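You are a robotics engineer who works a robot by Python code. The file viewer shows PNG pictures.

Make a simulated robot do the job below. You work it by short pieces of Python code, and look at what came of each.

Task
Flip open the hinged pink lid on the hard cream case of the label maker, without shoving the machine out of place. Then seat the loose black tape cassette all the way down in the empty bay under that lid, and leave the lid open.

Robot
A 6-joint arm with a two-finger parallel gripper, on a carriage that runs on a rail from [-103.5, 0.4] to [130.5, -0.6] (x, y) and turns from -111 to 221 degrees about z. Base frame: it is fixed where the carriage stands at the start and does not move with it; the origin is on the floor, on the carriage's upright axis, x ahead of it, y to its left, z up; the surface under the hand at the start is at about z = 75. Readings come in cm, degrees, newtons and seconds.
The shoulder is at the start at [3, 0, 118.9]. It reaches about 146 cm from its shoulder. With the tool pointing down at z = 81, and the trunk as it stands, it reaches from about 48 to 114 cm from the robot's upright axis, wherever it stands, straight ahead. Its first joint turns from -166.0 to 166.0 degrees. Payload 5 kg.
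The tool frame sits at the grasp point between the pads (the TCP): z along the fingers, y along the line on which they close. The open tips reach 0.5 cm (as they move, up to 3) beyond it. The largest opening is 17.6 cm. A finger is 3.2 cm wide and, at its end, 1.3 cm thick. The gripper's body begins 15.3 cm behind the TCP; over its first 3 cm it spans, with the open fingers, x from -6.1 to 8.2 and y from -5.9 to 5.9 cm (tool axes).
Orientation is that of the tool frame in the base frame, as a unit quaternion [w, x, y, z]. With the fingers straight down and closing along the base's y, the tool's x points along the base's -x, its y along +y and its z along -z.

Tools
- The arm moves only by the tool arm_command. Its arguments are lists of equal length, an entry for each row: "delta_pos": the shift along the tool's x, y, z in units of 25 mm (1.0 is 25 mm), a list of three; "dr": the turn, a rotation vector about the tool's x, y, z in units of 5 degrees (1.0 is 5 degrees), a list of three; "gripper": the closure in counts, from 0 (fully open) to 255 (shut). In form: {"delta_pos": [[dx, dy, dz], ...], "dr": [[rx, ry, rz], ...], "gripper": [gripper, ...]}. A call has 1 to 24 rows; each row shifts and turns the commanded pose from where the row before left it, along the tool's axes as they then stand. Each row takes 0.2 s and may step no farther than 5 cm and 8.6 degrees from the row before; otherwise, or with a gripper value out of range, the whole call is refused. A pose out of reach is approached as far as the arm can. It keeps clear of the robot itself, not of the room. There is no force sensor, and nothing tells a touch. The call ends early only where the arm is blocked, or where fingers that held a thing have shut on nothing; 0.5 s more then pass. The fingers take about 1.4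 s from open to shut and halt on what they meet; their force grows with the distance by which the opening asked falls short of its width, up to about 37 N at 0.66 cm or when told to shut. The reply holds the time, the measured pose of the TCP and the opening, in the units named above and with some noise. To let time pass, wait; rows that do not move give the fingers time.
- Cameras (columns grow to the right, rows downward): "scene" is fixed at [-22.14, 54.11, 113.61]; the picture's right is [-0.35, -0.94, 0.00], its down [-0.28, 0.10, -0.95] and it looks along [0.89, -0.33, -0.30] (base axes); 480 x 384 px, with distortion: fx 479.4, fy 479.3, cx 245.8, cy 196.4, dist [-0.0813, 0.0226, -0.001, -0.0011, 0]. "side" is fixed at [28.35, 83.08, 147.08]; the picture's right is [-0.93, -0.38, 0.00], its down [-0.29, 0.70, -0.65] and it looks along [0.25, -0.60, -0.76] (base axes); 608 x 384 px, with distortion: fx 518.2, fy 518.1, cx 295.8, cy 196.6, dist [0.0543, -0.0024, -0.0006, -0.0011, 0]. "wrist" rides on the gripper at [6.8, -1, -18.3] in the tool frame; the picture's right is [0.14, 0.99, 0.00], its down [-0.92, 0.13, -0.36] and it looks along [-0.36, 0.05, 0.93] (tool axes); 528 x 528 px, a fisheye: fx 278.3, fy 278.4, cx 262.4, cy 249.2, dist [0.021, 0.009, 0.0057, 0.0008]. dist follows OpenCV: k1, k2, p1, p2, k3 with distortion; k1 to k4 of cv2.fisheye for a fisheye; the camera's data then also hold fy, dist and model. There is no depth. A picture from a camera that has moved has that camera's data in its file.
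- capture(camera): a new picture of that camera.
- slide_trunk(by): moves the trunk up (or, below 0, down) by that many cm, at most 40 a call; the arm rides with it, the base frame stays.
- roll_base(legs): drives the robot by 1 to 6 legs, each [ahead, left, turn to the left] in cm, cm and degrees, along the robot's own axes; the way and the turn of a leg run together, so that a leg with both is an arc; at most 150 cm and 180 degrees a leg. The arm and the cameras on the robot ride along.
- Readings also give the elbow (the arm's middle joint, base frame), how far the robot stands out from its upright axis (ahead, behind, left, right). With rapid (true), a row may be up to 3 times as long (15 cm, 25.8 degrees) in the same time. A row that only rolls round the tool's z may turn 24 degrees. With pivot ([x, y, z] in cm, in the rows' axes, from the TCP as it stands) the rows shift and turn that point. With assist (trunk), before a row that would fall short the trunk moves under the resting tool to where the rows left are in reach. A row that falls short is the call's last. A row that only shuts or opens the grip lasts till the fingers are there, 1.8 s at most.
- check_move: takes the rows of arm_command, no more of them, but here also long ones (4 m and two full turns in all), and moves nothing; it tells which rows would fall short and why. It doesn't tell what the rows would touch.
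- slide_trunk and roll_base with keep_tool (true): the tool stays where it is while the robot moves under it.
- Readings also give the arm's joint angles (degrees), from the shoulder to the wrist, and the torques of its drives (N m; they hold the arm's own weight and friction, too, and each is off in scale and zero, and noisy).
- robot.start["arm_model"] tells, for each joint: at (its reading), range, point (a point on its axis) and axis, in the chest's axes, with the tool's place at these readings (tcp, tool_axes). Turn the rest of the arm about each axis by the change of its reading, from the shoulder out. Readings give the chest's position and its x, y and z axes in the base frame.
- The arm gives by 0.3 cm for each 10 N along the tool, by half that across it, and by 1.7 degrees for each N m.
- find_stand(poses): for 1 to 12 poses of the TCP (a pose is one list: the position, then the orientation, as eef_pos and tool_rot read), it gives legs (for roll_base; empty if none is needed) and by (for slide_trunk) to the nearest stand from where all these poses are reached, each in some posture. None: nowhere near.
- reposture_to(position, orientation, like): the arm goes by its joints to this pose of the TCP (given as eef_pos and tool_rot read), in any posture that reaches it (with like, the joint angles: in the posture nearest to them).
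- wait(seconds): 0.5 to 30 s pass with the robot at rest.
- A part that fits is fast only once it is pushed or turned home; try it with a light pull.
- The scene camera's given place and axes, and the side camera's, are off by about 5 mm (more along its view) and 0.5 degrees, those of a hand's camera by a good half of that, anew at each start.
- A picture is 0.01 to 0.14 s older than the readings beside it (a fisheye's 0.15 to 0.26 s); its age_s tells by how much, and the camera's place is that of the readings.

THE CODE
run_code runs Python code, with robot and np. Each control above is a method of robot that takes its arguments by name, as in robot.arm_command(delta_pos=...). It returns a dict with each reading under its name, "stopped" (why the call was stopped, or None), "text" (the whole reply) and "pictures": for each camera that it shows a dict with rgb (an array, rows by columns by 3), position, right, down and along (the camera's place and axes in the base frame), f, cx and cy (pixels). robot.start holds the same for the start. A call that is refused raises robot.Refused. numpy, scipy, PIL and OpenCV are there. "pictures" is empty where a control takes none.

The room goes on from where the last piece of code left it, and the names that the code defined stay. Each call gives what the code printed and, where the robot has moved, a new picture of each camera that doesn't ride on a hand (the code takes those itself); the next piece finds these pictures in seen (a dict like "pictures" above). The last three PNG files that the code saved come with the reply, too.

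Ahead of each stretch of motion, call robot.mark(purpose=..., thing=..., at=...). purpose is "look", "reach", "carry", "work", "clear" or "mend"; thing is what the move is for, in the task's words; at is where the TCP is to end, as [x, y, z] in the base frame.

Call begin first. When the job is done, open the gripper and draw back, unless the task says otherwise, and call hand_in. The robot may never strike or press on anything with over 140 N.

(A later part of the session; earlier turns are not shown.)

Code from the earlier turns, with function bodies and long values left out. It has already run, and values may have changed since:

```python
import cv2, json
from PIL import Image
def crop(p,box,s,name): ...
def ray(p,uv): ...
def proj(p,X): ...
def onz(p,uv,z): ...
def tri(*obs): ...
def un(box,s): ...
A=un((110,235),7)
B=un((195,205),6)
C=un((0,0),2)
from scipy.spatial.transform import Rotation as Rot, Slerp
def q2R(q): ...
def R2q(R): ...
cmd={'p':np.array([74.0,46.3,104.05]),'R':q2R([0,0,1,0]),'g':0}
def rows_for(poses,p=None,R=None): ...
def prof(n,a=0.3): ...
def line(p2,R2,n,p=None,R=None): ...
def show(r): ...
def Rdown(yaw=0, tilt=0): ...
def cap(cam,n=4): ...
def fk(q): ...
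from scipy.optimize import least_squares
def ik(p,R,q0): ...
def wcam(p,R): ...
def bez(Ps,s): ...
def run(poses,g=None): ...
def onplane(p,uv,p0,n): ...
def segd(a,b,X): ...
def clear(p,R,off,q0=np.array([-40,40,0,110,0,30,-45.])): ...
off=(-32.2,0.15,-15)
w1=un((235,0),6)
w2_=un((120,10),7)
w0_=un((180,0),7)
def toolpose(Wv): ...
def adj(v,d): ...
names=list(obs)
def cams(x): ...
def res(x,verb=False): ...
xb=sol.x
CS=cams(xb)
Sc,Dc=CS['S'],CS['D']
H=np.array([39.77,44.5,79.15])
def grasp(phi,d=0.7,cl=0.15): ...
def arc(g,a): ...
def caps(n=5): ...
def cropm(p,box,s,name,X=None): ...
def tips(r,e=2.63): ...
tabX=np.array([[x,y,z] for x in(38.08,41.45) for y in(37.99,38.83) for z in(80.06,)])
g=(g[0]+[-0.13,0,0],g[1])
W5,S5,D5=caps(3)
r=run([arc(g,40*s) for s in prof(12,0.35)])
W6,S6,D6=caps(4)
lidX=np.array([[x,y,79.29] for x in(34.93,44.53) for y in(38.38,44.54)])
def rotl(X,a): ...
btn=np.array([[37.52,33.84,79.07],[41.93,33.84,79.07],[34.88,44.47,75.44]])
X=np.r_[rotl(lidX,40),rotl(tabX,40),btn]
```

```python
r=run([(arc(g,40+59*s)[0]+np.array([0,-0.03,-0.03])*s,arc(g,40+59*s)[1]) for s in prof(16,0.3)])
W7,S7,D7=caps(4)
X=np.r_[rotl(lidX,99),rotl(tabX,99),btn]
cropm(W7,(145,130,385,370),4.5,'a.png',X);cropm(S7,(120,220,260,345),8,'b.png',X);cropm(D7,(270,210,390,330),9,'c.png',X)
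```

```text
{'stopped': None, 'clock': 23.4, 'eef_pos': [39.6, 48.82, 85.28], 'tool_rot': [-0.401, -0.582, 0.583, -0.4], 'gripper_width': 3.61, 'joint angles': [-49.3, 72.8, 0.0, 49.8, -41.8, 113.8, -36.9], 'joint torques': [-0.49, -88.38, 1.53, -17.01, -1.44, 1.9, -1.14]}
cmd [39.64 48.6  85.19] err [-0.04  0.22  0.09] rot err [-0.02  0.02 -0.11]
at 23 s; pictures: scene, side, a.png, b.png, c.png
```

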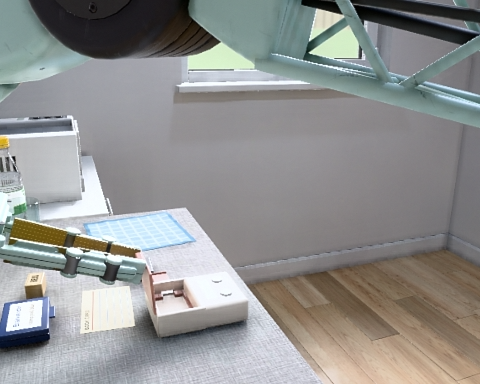

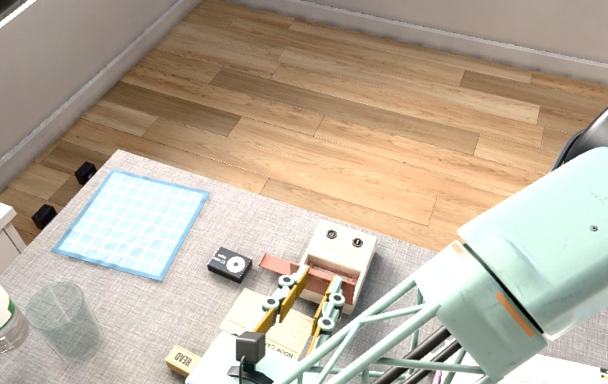

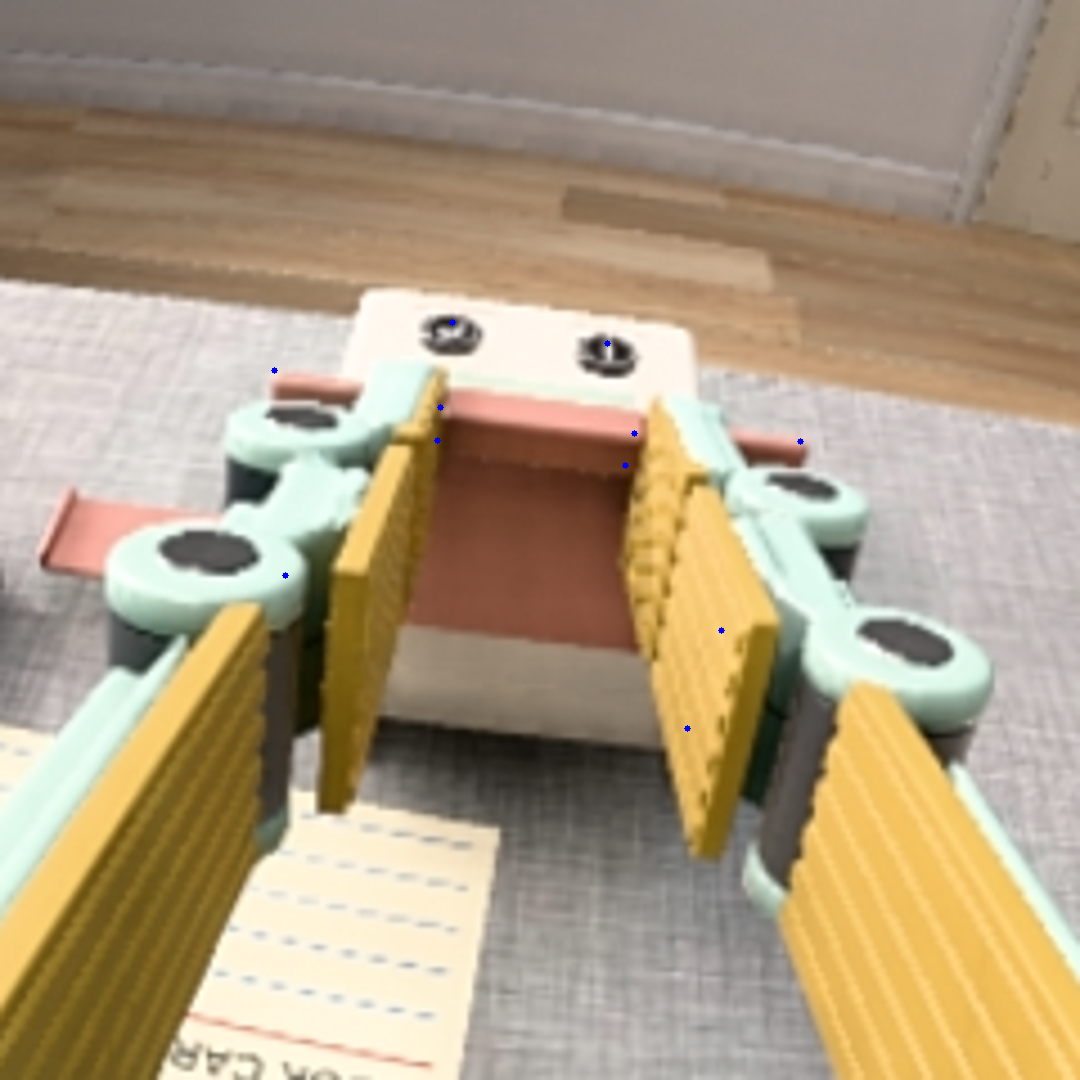

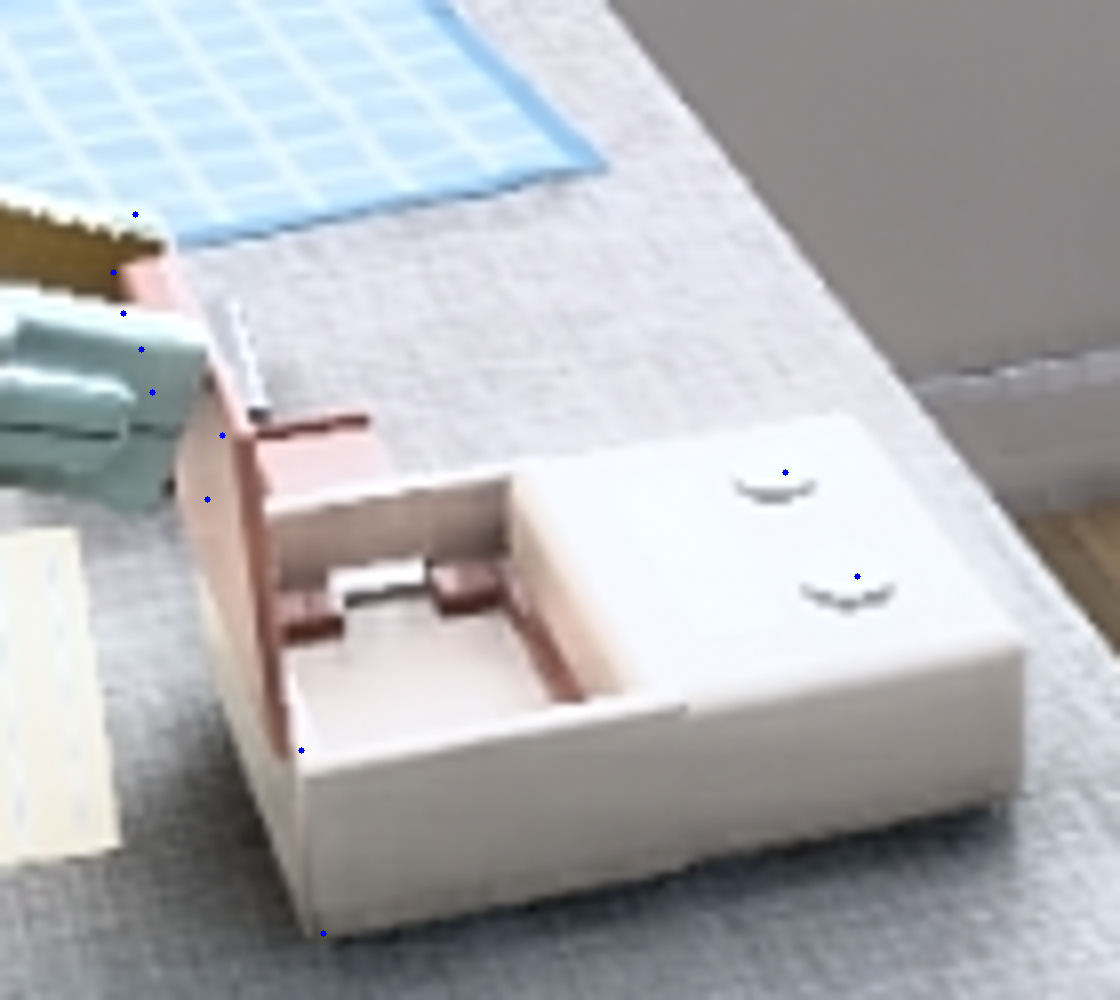

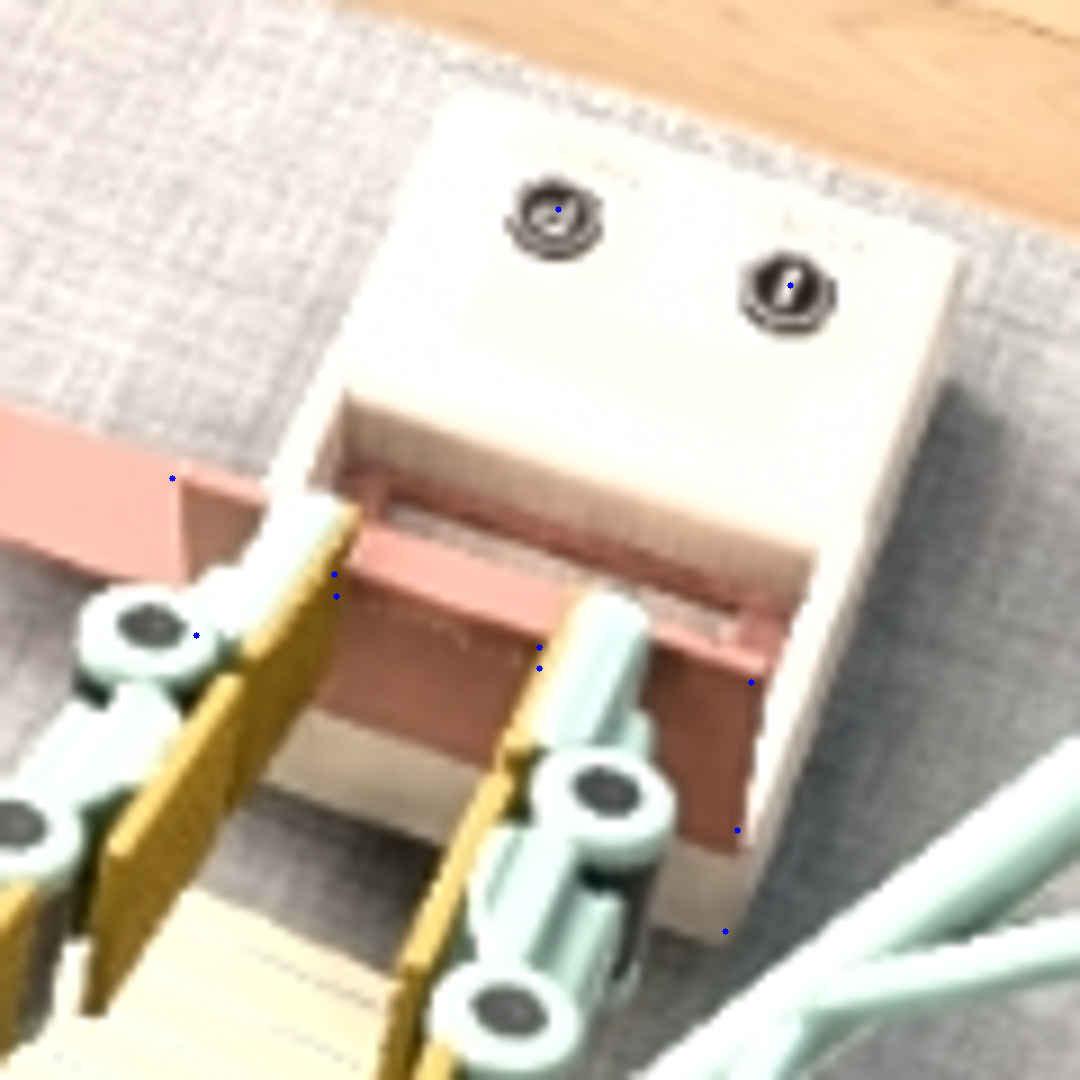

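```python
s7=un((120,220),8);d7=un((270,210),9);ex=np.array([1.,0,0])
a=onplane(S7,s7(245,437),[34.93,0,0],ex);b=onplane(S7,s7(284,756),[34.93,0,0],ex);print(a,b,np.degrees(np.arctan2(a[2]-b[2],-(a[1]-b[1]))))
print('rim +x front',tri((S7,s7(509,474)),(D7,d7(347,393))),'rim -x front',tri((S7,s7(637,692)),(D7,d7(818,553))))
print('frame corner',tri((S7,s7(503,556)),(D7,d7(355,455))))
S7=adj(cap('scene',12),xb[:6]);D7=adj(cap('side',12),xb[6:12])
cropm(S7,(148,272,208,322),18,'a.png');cropm(D7,(298,245,368,295),16,'b.png')
cropm(W7,(0,0,528,528),2,'c.png')
```

```text
[34.93       45.23041344 85.08756031] [34.93       44.93598272 79.03741066] 92.78610286056009
rim +x front (array([44.06, 38.87, 78.86]), [0.04, 0.04]) rim -x front (array([35.39, 38.71, 78.73]), [0.09, 0.09])
frame corner (array([43.79, 39.08, 77.26]), [0.01, 0.01])
at 23 s; pictures: a.png, b.png, c.png
```

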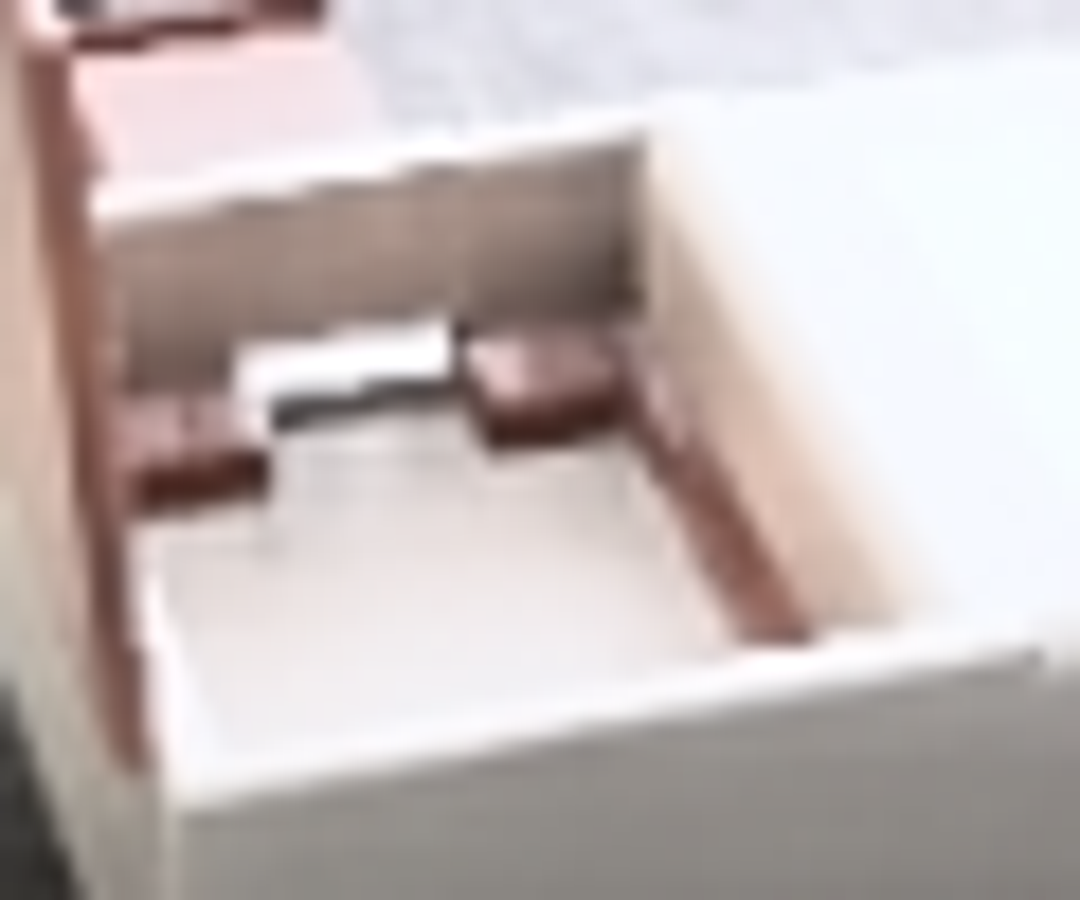

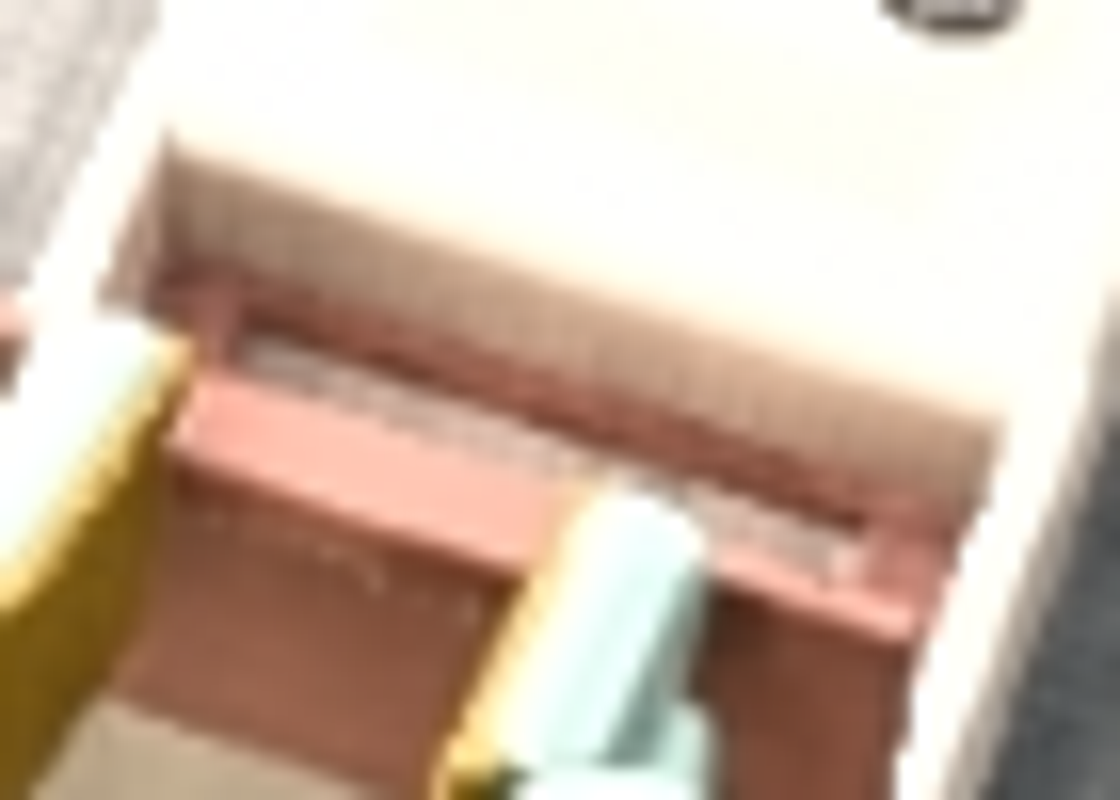

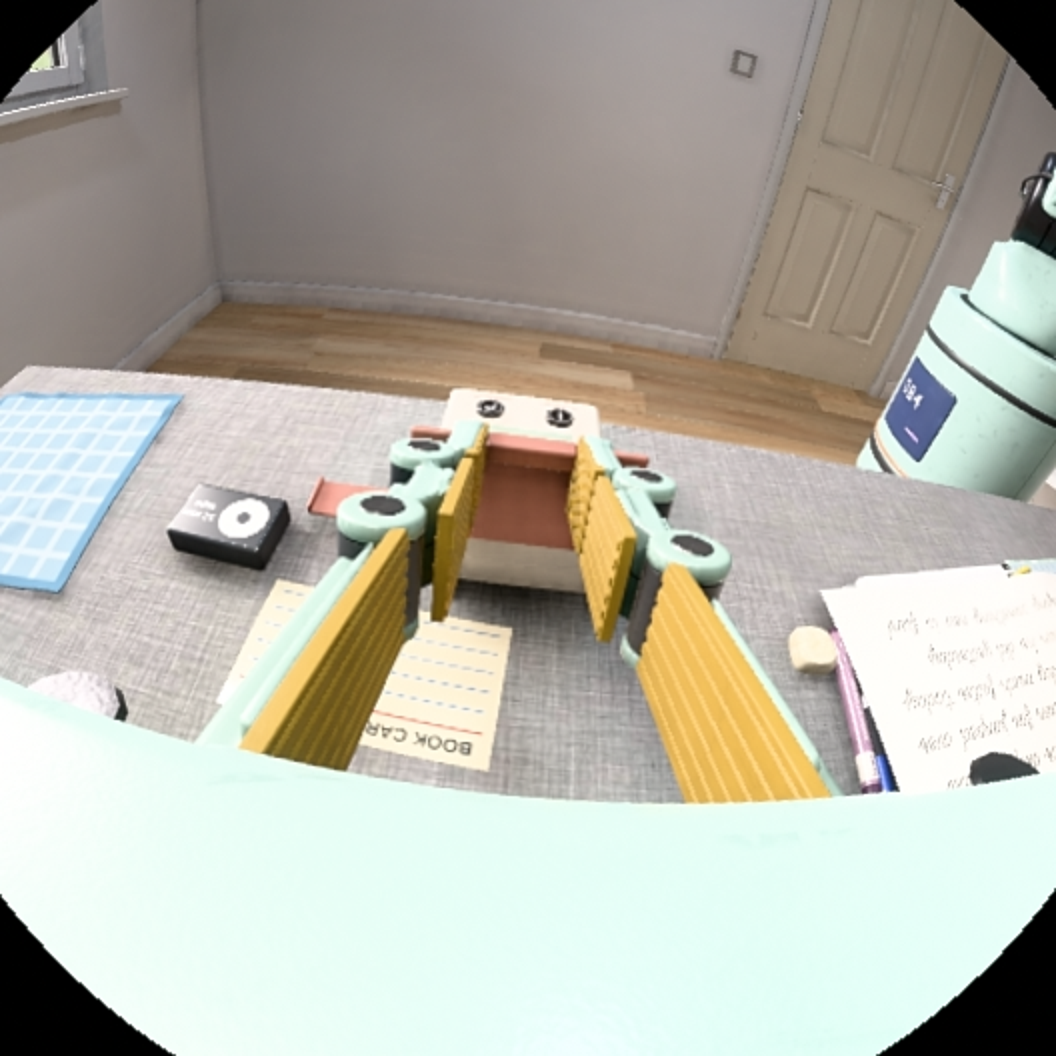

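```python
cropm(S7,(120,235,175,290),18,'a.png',tips(r));cropm(D7,(280,255,360,315),13,'b.png',tips(r));cropm(W7,(205,185,325,285),9,'c.png',tips(r))
```

```text
at 23 s; pictures: a.png, b.png, c.png
```

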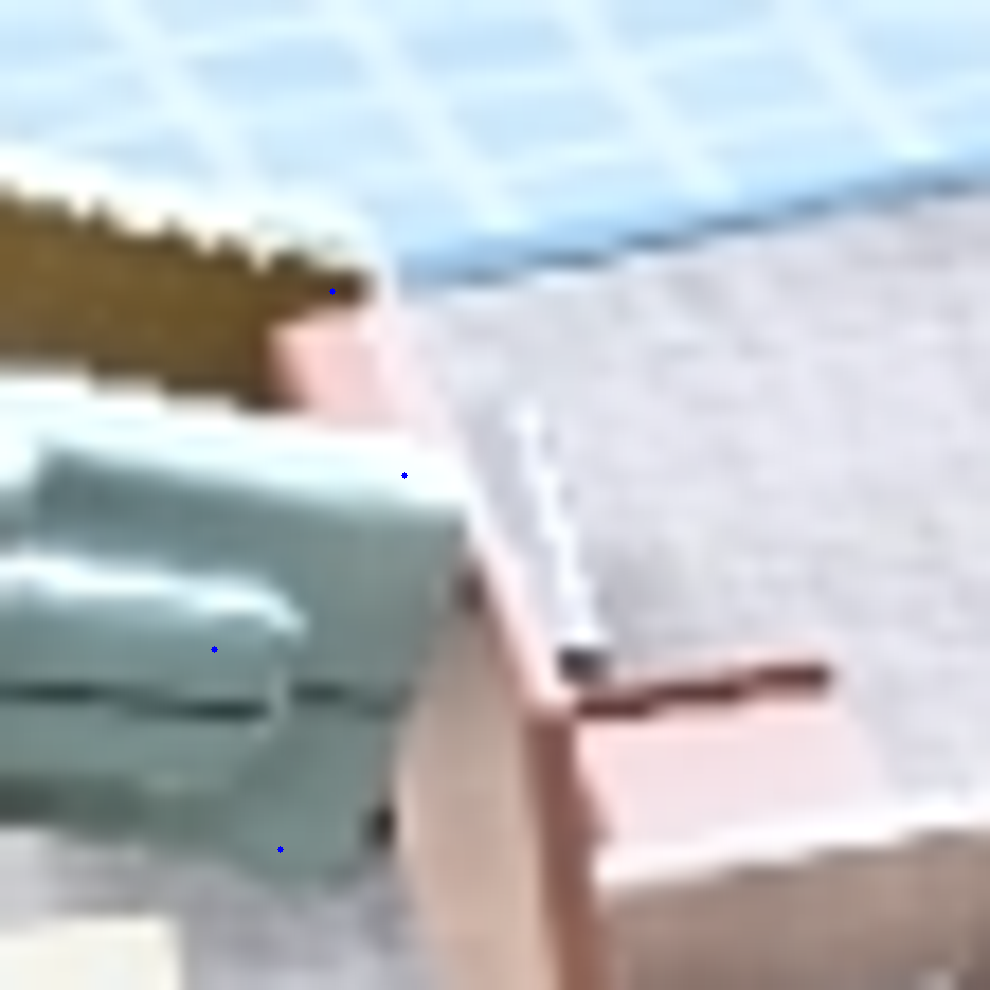

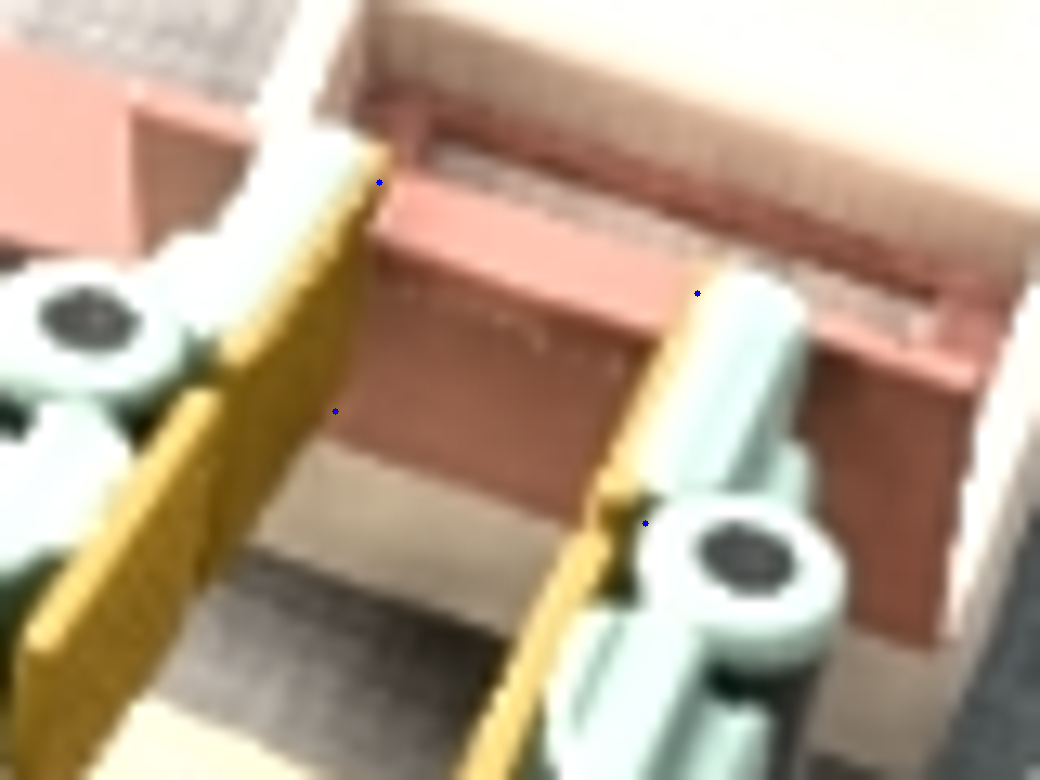

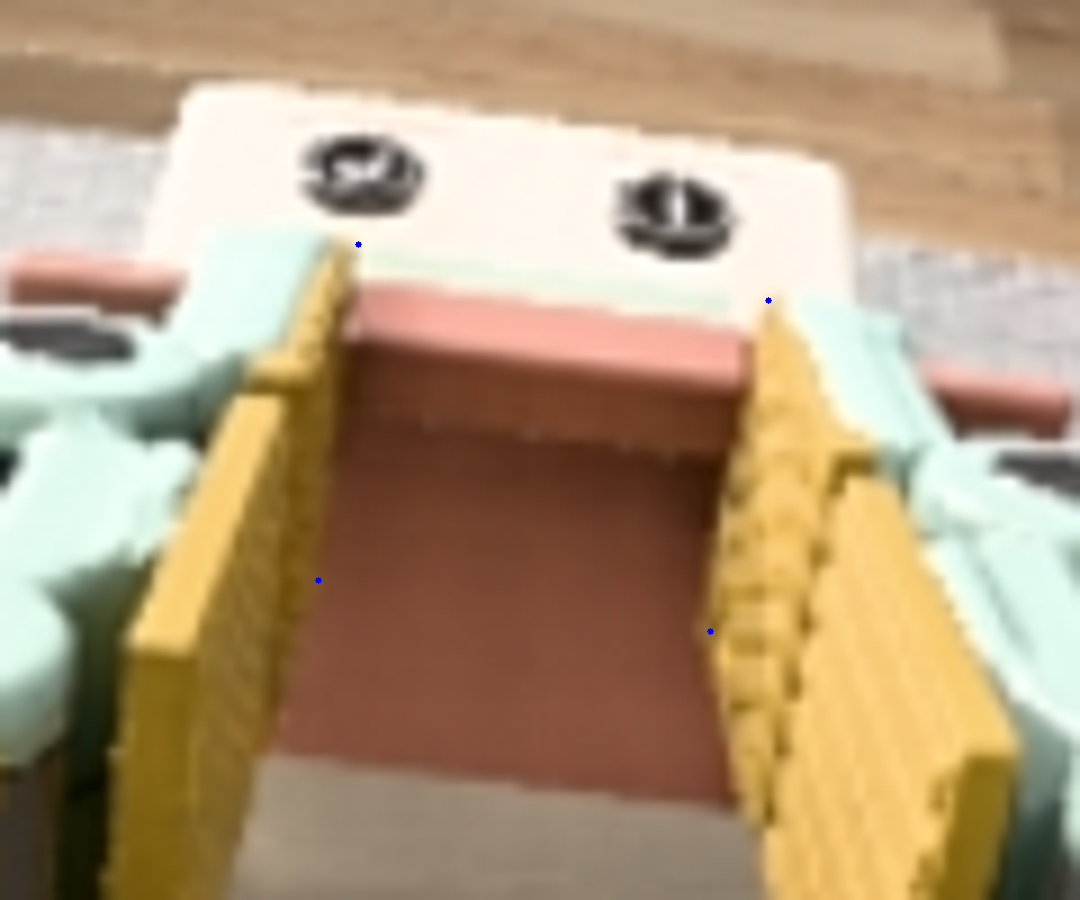

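```python
r=run(line(cmd['p']+[0,0.93,-0.22],cmd['R'],6),207)
W8,S8,D8=caps(4)
cropm(S8,(120,220,260,345),8,'b.png',X)
```

```text
{'stopped': None, 'clock': 24.9, 'eef_pos': [39.46, 49.63, 85.09], 'tool_rot': [-0.402, -0.58, 0.582, -0.404], 'gripper_width': 3.61, 'joint angles': [-49.6, 74.0, 0.0, 47.4, -42.2, 115.2, -37.6], 'joint torques': [-0.91, -86.4, 0.99, -19.73, -0.73, 1.25, -0.96]}
cmd [39.64 49.53 84.97] err [-0.18  0.1   0.12] rot err [-0.49 -0.23 -0.04]
at 25 s; pictures: scene, side, b.png
```

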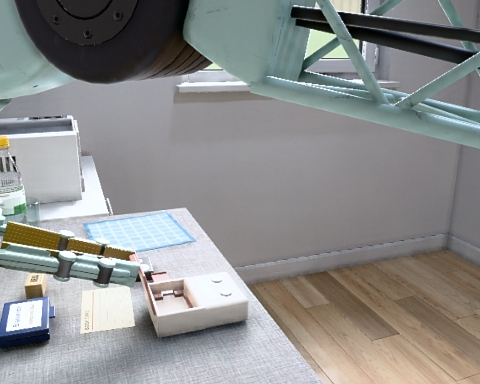

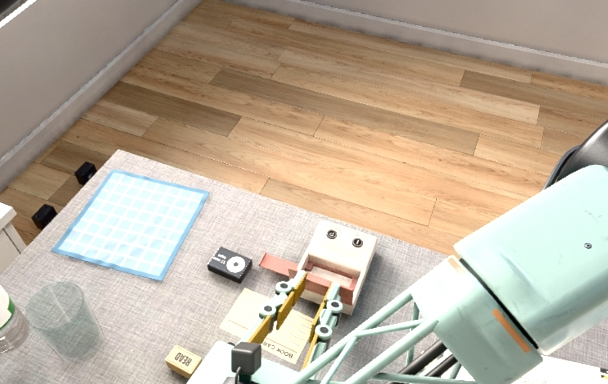

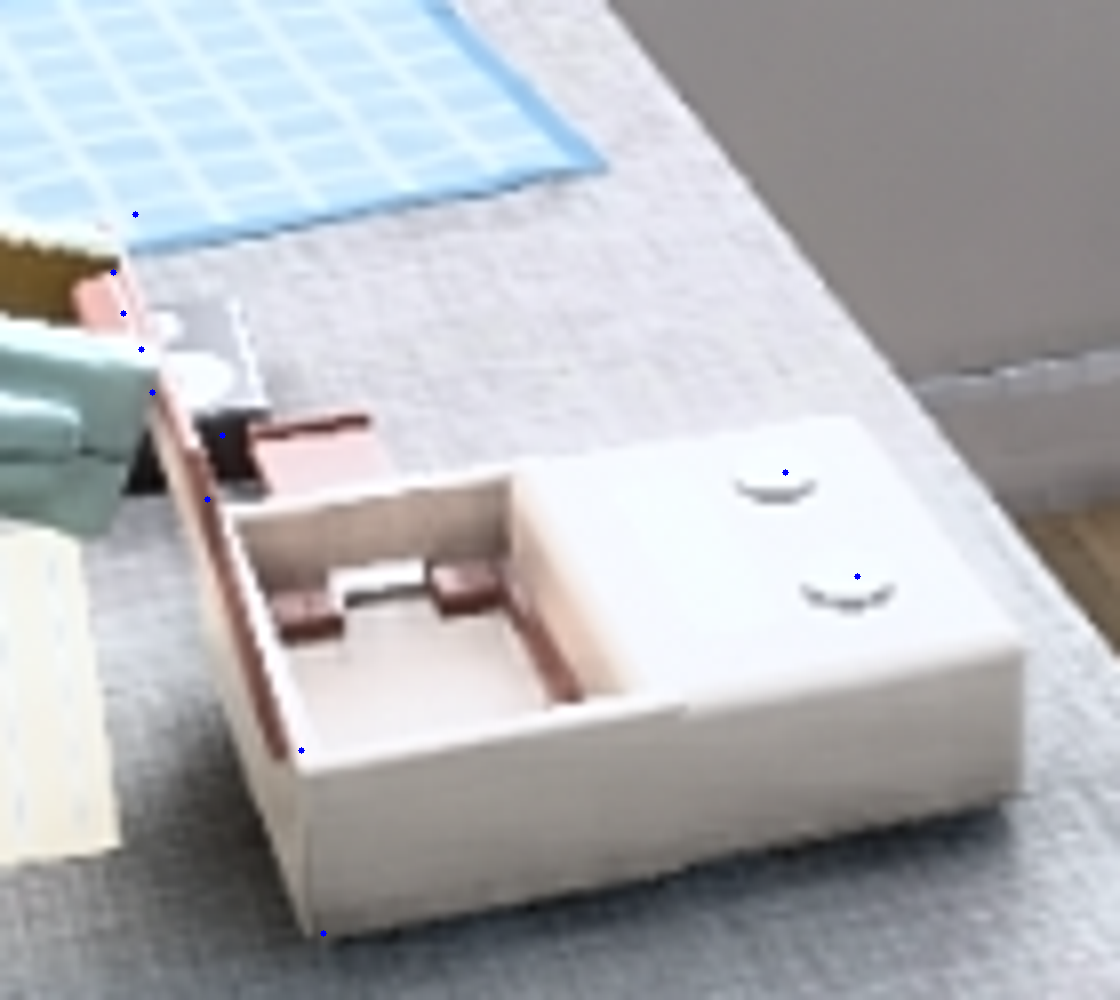

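```python
cas={'-x-y':[(CS['W1'],w1(298,598)),(CS['W0'],w0_(542,384)),(Dc,B(341,327)),(Sc,A(305,254)),(W7,C(287,501))],
'-x+y':[(CS['W1'],w1(433,681)),(CS['W0'],w0_(719,410)),(Dc,B(268,444)),(Sc,A(135,274)),(CS['W2'],w2_(333,882))],
'+x+y':[(CS['W1'],w1(313,874)),(Dc,B(73,358)),(Sc,A(118,171)),(CS['W2'],w2_(216,1060))],
'+x-y':[(CS['W1'],w1(175,793)),(Dc,B(155,250)),(Sc,A(280,154)),(W7,C(199,484))]}
cc={}
for k,o in cas.items(): cc[k],e=tri(*o);print(k,cc[k],e)
cen=np.mean(list(cc.values()),0);ax=(cc['+x+y']+cc['+x-y']-cc['-x+y']-cc['-x-y'])/2;ay=(cc['+x+y']-cc['+x-y']+cc['-x+y']-cc['-x-y'])/2
print(cen,np.linalg.norm(ax),np.linalg.norm(ay),np.degrees(np.arctan2(ax[1],ax[0])),np.degrees(np.arctan2(-ay[0],ay[1])))
yawc=-3.6
p0,R0=cmd['p'].copy(),cmd['R'];R1=Rdown(yawc);p1=np.array([cen[0],cen[1],82.5]);rv=(R0.inv()*R1).as_rotvec()
t0=p0+R0.apply([0,0,2.9]);t1=p1+R1.apply([0,0,2.9])
poses=[]
for s in prof(16):
    R=R0*Rot.from_rotvec(rv*s);t=bez([t0,t0+[0,5.5,2.2],[55,52,85.5],t1+[0,0,2.5],t1],s);poses.append((t-R.apply([0,0,2.9]),R))
q=np.array(r['joint angles'])
for p,R in poses:
    c,q=clear(p,R,off,q);print((p+R.apply([1.6,0,2.9])).round(1),(p+R.apply([0,0,-33.3])).round(1),round(c,1),q.round(0))
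print('glass',tri((CS['W0'],C(783,378)),(Dc,C(107,605))),'bottle cap',tri((CS['W2'],C(465,640)),(CS['W1'],C(735,795))))
```

```text
-x-y [52.56 42.19 76.73] [0.1, 0.09, 0.07, 0.12, 0.29]
-x+y [52.69 46.18 76.87] [0.05, 0.12, 0.08, 0.06, 0.08]
+x+y [58.78 45.79 76.82] [0.05, 0.02, 0.09, 0.12]
+x-y [58.59 41.82 76.69] [0.07, 0.14, 0.2, 0.31]
[55.655  43.995  76.7775] 6.072069251910754 3.9855018504574806 -3.5881066738892273 -2.302108292436577
[39.6 46.4 85.5] [39.7 80.7 97.4] 34.1 [-49.  73.   0.  48. -41. 114. -37.]
[39.8 47.  85.7] [39.8 80.8 98.7] 33.3 [-49.  73.  -0.  48. -40. 113. -37.]
[40.2 47.7 86. ] [ 40.3  80.7 100.9] 32.1 [-49.  72.  -0.  47. -39. 112. -38.]
[41.3 48.5 86.2] [ 41.5  80.2 103.7] 30.4 [-49.  71.  -0.  46. -37. 110. -38.]
[43.2 49.  86.4] [ 43.5  78.9 106.9] 27.8 [-47.  70.  -0.  45. -34. 107. -39.]
[45.6 49.1 86.2] [ 45.9  76.6 109.8] 23.9 [-46.  68.   0.  44. -31. 103. -40.]
[48.1 48.7 85.8] [ 48.5  73.5 112.3] 20.5 [-43.  67.   0.  45. -28.  98. -41.]
[50.4 47.9 85.2] [ 50.8  69.8 114.2] 17.6 [-41.  65.   0.  47. -25.  93. -43.]
[52.3 46.8 84.5] [ 52.7  65.4 115.6] 15.4 [-39.  63.  -0.  51. -21.  86. -44.]
[53.8 45.6 83.5] [ 54.2  60.7 116.4] 13.8 [-36.  60.  -0.  55. -18.  79. -46.]
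[54.8 44.3 82.5] [ 55.1  55.8 116.8] 13.0 [-33.  58.   0.  60. -14.  72. -48.]
[55.3 43.3 81.4] [ 55.6  51.3 116.8] 12.7 [-31.  56.  -0.  65. -10.  65. -51.]
[55.5 42.7 80.6] [ 55.7  47.9 116.5] 12.5 [-29.  54.   0.  68.  -6.  60. -54.]
[55.5 42.5 80.1] [ 55.7  45.7 116.1] 12.7 [-28.  54.   0.  71.  -3.  57. -57.]
[55.6 42.4 79.7] [ 55.7  44.4 115.9] 12.9 [-28.  53.   0.  72.  -1.  55. -58.]
[55.6 42.4 79.6] [ 55.7  44.  115.8] 13.0 [-27.  53.   0.  72.   0.  55. -59.]
glass (array([69.85, 63.51, 86.48]), [0.13, 0.13]) bottle cap (array([81.01, 67.56, 96.01]), [0.68, 0.68])
at 25 s; pictures: none, as the robot has not moved
```

```python
robot.mark(purpose='clear',thing='hinged pink lid',at=poses[2][0].round(2).tolist())
r=run([(p0,R0)],180)
robot.mark(purpose='reach',thing='black tape cassette',at=[55.65,44.0,78.9])
r=run(poses,[180,180,175,170,165,160]+[157]*10)
W9,S9,D9=caps(10)
cropm(W9,(0,0,528,528),2,'a.png');cropm(W9,(200,190,330,290),8,'b.png',np.r_[tips(r),list(cc.values())]);cropm(W9,(360,190,500,320),8,'c.png')
```

```text
{'stopped': None, 'clock': 25.7, 'eef_pos': [39.49, 49.45, 84.85], 'tool_rot': [-0.4, -0.583, 0.584, -0.398], 'gripper_width': 5.17, 'joint angles': [-49.5, 73.7, 0.0, 47.9, -41.8, 114.6, -37.5], 'joint torques': [-1.72, -90.07, 0.45, -17.98, -1.58, 2.7, -1.1]}
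cmd [39.64 49.53 84.97] err [-0.15 -0.08 -0.12] rot err [ 0.27  0.09 -0.16]
{'stopped': None, 'clock': 29.2, 'eef_pos': [55.59, 44.01, 82.53], 'tool_rot': [0.002, -0.685, 0.728, -0.002], 'gripper_width': 6.58, 'joint angles': [-27.5, 53.0, 0.0, 72.5, 0.0, 54.3, -59.1], 'joint torques': [0.25, -79.73, 0.3, -19.62, 0.2, 0.32, -1.0]}
cmd [55.66 44.   82.5 ] err [-0.06  0.02  0.03] rot err [-0.01 -0.32  0.11]
at 29 s; pictures: scene, side, a.png, b.png, c.png
```

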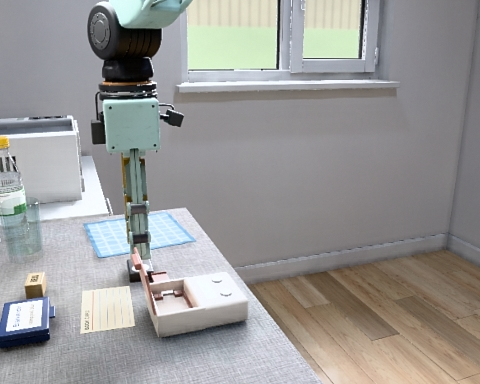

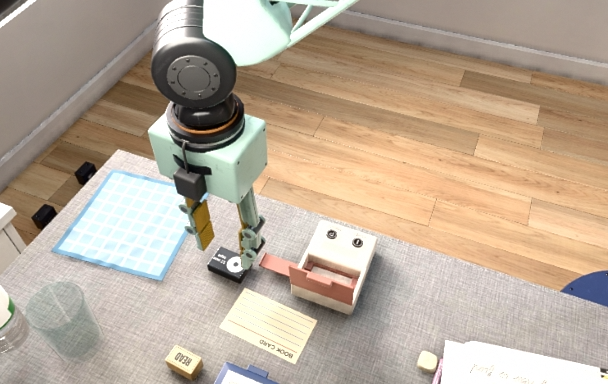

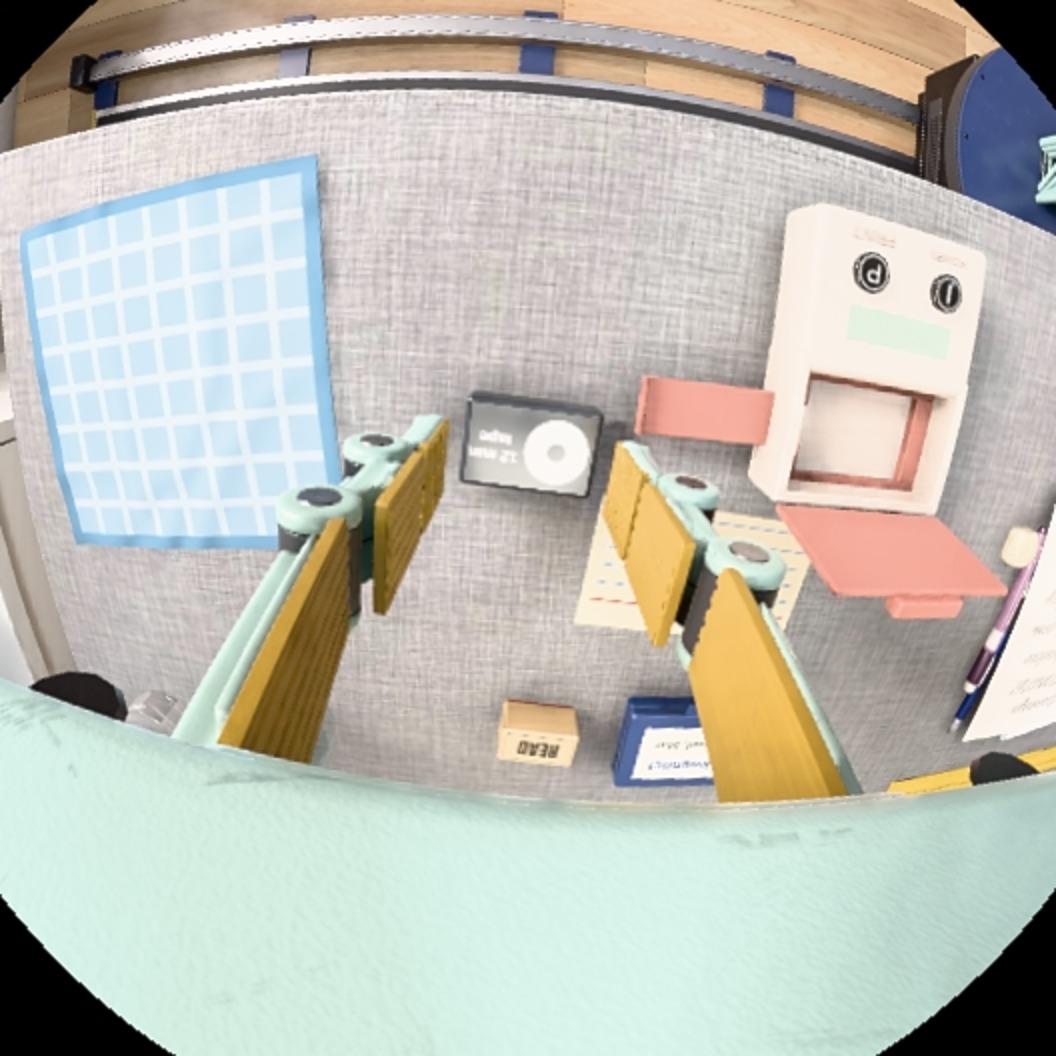

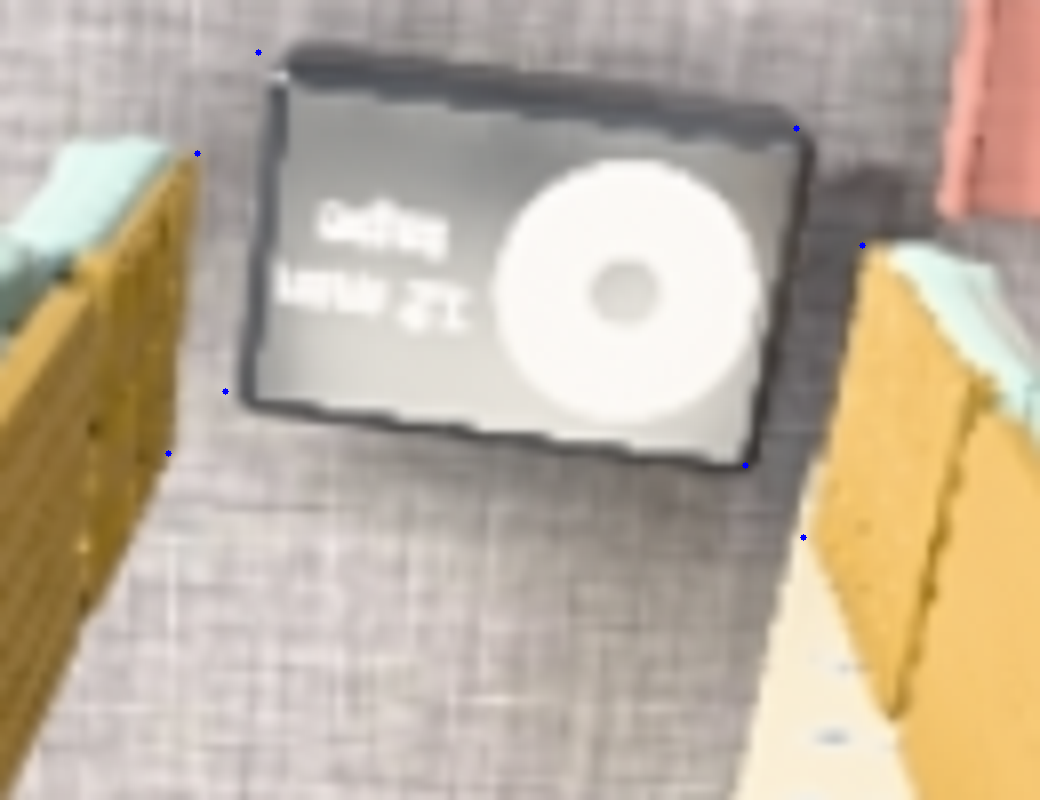

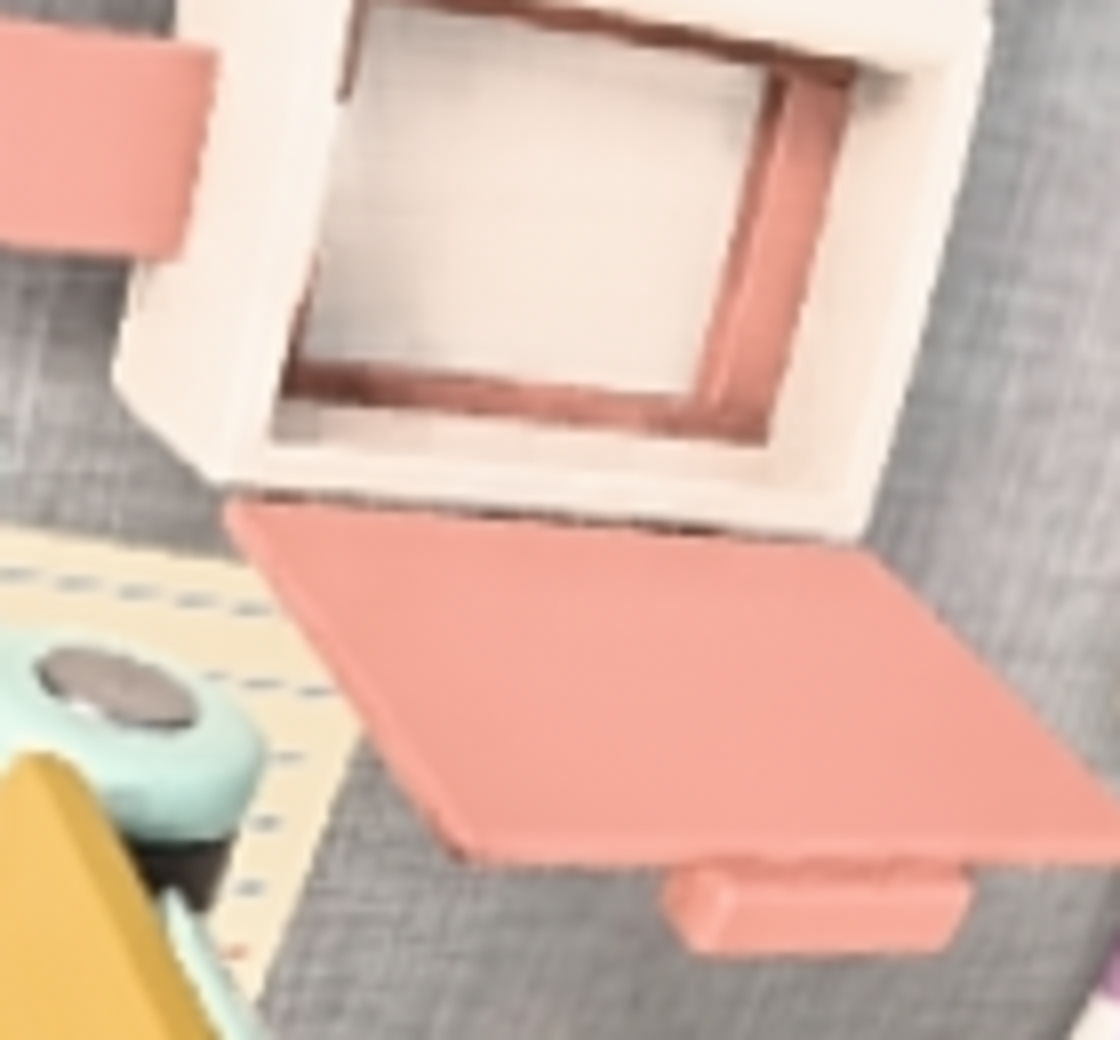

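```python
PT={k:xb[53+3*i:56+3*i] for i,k in enumerate(names)}
b9=un((200,190),8);c9=un((360,190),8)
bp=tri((S7,s7(777,473)),(D7,d7(554,217)));bm=tri((S7,s7(849,578)),(D7,d7(788,294)));print(bp,bm)
def pnp(Wv,ob,verb=True):
    def f(d): 
        c=adj(Wv,d);return np.r_[np.concatenate([(proj(c,X)[0]-uv)/.4 for X,uv in ob]),d/np.array([.25,.25,.25,.3,.3,.3])]
    d=least_squares(f,np.zeros(6),loss='soft_l1').x
    if verb: print('pnp',d.round(2),(f(d)[:-6]*.4).round(1))
    return adj(Wv,d)
W9c=pnp(W9,[(PT['hub'],b9(624,292)),(PT['cloth1'],C(317,154)),(PT['card4'],C(574,624)),(bp[0],C(871,272)),(bm[0],C(946.5,293.5))])
cropm(W9,(385,170,495,270),10,'a.png');cropm(D9,(298,245,368,295),16,'b.png');cropm(S9,(145,272,205,322),18,'c.png')
tc=[onz(W9c,b9(*uv),76.88) for uv in[(268,80),(818,143),(757,474),(238,408)]]
print(np.round(tc,2),np.mean(tc,0));tc2=[onz(W9,b9(*uv),76.88) for uv in[(268,80),(818,143),(757,474),(238,408)]];print(np.round(tc2,2),np.mean(tc2,0))
print('tips',[onz(W9c,b9(*uv),79.9).round(2) for uv in[(201,150),(172,456),(866,246),(810,540)]])
```

```text
(array([41.94, 34.02, 79.08]), [0.01, 0.01]) (array([37.5 , 34.03, 79.08]), [0.01, 0.01])
pnp [-0.17  0.17  0.12  0.72  0.03 -0.19] [ 0.2  0.  -0.3  0.3 -0.2 -0.9  0.  -0.2  0.1  0.3]
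[[58.62 41.99 76.88]
 [52.52 42.17 76.88]
 [52.74 46.11 76.88]
 [58.77 45.82 76.88]] [55.66084885 44.0237389  76.88      ]
[[58.45 42.09 76.88]
 [52.33 42.3  76.88]
 [52.55 46.28 76.88]
 [58.62 45.96 76.88]] [55.48594091 44.15532598 76.88      ]
tips [array([58.92, 42.13, 79.9 ]), array([59.09, 45.32, 79.9 ]), array([52.38, 42.54, 79.9 ]), array([52.54, 45.67, 79.9 ])]
at 29 s; pictures: a.png, b.png, c.png
```

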